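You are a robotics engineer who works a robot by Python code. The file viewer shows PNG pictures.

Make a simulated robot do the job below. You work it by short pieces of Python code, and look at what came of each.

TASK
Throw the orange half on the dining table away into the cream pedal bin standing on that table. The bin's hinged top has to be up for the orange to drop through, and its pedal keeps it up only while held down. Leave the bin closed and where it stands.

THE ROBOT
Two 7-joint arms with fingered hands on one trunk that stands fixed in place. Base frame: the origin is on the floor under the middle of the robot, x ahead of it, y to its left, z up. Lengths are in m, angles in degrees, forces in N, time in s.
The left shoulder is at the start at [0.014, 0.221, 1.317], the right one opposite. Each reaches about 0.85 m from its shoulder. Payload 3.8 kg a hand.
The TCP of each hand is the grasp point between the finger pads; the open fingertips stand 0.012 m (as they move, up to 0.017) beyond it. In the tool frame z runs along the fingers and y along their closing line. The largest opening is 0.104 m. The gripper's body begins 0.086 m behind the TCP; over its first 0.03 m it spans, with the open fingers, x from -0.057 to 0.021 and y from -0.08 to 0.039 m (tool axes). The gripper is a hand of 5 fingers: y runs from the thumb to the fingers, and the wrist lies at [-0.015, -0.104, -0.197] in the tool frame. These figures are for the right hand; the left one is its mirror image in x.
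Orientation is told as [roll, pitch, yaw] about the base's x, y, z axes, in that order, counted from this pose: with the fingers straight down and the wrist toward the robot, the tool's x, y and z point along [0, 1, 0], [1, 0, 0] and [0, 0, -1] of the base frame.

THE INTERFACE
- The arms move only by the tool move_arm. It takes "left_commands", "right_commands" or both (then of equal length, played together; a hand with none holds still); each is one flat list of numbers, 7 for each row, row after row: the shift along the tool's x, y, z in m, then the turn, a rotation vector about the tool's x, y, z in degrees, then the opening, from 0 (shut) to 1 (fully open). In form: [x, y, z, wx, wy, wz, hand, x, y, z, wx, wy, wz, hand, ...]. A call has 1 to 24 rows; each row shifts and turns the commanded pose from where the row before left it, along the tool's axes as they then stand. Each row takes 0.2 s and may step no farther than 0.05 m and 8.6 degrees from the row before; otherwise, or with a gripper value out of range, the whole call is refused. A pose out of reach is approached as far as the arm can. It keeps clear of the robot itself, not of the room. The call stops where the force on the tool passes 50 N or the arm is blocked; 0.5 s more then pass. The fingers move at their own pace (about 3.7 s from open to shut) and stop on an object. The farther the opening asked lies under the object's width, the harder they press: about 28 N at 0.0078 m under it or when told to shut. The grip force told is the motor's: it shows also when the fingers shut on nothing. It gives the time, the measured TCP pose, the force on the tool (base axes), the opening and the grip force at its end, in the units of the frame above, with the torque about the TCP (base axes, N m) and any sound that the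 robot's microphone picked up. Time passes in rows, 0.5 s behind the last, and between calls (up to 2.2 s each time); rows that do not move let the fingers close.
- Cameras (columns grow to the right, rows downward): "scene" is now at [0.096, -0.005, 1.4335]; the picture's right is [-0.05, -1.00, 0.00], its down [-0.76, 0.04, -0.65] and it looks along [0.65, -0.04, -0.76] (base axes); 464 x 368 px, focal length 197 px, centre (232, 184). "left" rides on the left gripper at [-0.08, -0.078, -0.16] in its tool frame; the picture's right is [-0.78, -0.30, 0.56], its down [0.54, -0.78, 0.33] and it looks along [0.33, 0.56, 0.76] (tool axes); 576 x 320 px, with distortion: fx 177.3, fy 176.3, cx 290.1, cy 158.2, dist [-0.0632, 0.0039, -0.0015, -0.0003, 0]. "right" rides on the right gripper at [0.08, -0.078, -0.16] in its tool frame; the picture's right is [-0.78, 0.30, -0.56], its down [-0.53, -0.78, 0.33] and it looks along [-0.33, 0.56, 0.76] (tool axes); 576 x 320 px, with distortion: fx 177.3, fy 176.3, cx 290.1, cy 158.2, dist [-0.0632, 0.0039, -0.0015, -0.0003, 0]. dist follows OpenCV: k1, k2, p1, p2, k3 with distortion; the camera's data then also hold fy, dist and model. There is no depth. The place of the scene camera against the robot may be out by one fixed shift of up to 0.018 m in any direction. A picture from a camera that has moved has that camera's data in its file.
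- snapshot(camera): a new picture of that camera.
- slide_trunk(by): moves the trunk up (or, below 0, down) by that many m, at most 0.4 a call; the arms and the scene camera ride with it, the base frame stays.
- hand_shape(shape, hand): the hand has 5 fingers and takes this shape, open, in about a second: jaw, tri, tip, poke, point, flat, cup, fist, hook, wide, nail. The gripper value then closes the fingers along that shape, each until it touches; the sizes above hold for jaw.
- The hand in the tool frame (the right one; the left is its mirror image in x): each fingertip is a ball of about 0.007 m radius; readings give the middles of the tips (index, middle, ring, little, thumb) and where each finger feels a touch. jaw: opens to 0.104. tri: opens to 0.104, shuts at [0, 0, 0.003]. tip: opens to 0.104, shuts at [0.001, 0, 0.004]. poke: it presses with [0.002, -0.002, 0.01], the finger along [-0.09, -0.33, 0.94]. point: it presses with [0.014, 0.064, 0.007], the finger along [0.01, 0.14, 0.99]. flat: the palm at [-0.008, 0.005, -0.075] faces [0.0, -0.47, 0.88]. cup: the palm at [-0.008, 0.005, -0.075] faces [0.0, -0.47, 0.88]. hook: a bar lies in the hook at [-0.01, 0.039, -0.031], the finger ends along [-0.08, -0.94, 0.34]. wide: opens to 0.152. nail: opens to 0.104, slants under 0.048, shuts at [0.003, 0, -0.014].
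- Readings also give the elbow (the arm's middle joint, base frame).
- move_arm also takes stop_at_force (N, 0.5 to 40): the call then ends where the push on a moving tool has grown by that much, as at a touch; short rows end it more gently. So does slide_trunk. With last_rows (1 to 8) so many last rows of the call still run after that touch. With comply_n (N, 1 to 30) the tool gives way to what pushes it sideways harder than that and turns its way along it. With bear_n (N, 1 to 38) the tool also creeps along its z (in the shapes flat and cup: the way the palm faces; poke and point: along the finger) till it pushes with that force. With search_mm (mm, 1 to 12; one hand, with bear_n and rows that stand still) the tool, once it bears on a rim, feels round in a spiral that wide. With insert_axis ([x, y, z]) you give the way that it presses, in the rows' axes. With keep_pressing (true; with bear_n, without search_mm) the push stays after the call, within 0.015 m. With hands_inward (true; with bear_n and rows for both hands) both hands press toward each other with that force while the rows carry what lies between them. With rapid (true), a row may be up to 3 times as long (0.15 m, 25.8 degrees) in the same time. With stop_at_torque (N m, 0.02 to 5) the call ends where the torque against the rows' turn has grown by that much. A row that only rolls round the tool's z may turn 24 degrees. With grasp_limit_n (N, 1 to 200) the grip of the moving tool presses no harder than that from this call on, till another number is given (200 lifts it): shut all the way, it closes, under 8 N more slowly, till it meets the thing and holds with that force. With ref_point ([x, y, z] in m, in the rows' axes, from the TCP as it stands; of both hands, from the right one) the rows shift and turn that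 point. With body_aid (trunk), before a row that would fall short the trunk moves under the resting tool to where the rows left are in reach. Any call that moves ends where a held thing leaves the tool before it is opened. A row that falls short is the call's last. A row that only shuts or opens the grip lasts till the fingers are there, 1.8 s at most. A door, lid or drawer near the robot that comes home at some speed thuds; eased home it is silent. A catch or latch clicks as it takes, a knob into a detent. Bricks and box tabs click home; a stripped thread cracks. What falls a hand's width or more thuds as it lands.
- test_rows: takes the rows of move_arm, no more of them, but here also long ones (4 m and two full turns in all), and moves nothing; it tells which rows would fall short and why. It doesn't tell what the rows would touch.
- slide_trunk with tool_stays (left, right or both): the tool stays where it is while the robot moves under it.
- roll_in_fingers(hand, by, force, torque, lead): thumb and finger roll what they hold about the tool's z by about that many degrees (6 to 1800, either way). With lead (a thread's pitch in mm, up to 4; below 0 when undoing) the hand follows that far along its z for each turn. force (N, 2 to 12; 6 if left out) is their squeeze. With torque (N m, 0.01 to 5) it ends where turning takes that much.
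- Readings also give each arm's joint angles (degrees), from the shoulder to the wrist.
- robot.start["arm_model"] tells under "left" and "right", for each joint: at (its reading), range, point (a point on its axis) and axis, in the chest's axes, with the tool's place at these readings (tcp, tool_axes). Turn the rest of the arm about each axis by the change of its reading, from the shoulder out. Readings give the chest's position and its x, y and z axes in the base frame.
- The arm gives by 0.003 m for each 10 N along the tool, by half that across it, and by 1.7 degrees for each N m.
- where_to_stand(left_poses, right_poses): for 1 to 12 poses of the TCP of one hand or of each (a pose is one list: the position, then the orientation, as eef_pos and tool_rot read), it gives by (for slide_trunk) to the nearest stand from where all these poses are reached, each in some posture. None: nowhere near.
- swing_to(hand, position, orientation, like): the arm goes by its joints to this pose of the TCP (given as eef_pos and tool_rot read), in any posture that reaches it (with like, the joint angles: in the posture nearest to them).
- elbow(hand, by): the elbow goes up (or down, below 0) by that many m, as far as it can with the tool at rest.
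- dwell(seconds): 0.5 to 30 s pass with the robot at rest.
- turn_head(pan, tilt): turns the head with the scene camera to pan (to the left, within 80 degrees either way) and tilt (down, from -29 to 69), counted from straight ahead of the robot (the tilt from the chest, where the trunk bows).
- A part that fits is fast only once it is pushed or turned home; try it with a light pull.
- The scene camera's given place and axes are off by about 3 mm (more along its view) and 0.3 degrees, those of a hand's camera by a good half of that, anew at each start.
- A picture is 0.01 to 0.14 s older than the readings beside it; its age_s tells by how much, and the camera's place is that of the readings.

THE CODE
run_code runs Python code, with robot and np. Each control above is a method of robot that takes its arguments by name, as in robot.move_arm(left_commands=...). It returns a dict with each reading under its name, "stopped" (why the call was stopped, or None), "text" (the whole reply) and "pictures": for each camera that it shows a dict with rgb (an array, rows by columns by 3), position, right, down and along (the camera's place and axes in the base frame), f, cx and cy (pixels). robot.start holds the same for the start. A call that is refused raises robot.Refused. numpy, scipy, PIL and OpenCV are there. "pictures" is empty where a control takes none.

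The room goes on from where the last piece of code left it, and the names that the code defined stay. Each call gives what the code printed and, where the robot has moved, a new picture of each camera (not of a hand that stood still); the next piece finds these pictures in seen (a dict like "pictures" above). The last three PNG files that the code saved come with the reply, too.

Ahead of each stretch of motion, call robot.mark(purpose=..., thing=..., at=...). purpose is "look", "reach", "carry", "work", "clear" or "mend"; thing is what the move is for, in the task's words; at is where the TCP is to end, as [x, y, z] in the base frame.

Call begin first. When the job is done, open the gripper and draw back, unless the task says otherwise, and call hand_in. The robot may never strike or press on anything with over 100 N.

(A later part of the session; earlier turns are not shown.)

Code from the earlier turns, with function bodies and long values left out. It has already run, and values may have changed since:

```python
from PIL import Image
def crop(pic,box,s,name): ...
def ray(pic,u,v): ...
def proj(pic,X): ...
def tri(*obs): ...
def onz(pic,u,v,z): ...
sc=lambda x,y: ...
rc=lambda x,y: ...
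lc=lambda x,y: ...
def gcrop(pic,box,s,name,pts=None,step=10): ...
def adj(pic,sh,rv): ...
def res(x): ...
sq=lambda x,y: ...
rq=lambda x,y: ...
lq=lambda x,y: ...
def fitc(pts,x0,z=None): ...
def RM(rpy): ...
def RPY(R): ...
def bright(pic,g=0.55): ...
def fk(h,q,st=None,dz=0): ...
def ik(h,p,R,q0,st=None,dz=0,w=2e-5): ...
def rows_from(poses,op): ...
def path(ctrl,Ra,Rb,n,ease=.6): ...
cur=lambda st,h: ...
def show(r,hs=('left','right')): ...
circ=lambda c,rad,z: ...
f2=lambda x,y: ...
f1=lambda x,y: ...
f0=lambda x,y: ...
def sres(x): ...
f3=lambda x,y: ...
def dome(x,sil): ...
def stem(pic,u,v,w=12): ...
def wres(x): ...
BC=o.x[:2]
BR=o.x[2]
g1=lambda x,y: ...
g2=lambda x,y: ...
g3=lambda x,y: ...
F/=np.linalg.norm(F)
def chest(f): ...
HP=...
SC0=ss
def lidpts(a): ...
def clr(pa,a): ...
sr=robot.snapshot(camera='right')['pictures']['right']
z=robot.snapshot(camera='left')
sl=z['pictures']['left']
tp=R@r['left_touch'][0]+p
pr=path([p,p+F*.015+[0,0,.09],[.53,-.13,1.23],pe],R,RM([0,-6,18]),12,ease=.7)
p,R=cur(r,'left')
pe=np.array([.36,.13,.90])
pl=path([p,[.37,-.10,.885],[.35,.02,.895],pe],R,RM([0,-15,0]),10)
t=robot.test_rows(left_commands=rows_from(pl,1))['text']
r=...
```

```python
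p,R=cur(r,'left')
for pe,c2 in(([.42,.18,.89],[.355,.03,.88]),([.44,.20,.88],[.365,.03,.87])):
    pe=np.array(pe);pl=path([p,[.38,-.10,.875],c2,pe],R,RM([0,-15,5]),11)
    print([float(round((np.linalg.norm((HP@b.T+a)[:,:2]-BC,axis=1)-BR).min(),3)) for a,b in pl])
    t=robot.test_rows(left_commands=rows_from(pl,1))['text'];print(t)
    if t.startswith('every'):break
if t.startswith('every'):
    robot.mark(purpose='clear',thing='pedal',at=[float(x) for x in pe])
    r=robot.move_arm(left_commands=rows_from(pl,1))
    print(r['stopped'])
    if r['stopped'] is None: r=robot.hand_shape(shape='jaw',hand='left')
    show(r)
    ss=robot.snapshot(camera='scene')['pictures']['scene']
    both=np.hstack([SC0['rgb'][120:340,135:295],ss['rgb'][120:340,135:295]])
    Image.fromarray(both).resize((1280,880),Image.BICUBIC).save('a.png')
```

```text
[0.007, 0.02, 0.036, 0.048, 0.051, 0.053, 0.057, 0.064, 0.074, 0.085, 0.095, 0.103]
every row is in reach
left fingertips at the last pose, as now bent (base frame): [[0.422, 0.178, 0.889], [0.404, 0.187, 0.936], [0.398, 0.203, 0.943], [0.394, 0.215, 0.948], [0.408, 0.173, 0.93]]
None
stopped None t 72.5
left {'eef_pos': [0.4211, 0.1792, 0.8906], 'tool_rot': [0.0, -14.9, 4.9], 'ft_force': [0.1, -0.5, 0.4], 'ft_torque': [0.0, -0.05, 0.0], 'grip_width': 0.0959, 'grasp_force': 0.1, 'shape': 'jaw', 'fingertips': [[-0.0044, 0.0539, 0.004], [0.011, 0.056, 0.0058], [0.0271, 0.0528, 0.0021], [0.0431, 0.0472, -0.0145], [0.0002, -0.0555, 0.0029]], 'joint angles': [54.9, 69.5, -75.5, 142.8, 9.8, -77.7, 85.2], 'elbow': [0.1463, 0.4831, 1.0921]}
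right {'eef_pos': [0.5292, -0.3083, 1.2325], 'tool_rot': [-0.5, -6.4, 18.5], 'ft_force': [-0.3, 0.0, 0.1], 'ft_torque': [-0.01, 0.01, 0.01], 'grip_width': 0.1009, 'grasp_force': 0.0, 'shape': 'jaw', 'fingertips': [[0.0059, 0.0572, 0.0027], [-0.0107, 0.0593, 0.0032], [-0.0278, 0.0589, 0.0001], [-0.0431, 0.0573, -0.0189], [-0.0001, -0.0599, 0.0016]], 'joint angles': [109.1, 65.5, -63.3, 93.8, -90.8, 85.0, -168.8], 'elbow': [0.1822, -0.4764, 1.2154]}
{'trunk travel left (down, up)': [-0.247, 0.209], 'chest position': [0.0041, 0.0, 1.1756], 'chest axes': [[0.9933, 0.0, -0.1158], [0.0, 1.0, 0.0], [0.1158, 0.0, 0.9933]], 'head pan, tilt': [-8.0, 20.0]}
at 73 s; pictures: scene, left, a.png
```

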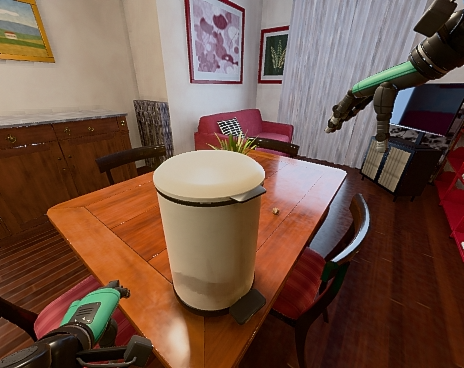

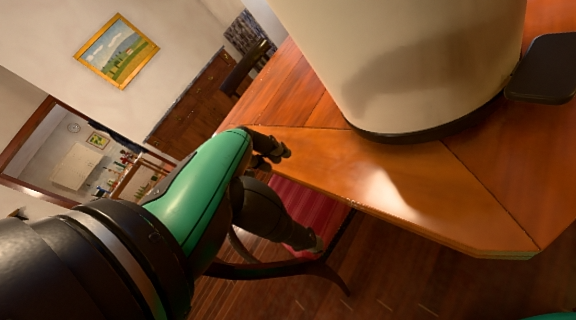

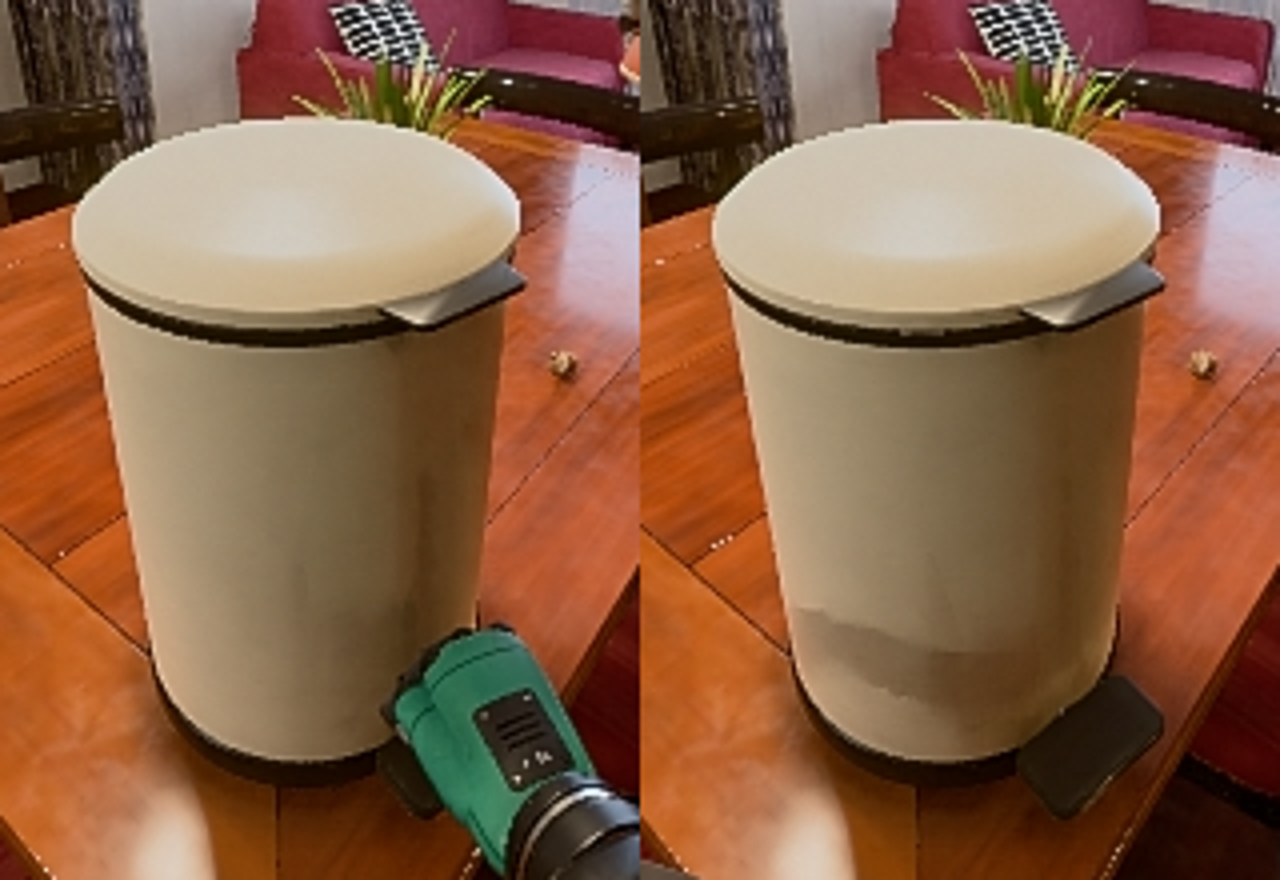

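Request:
hand_in()

```text
Handed in.
```

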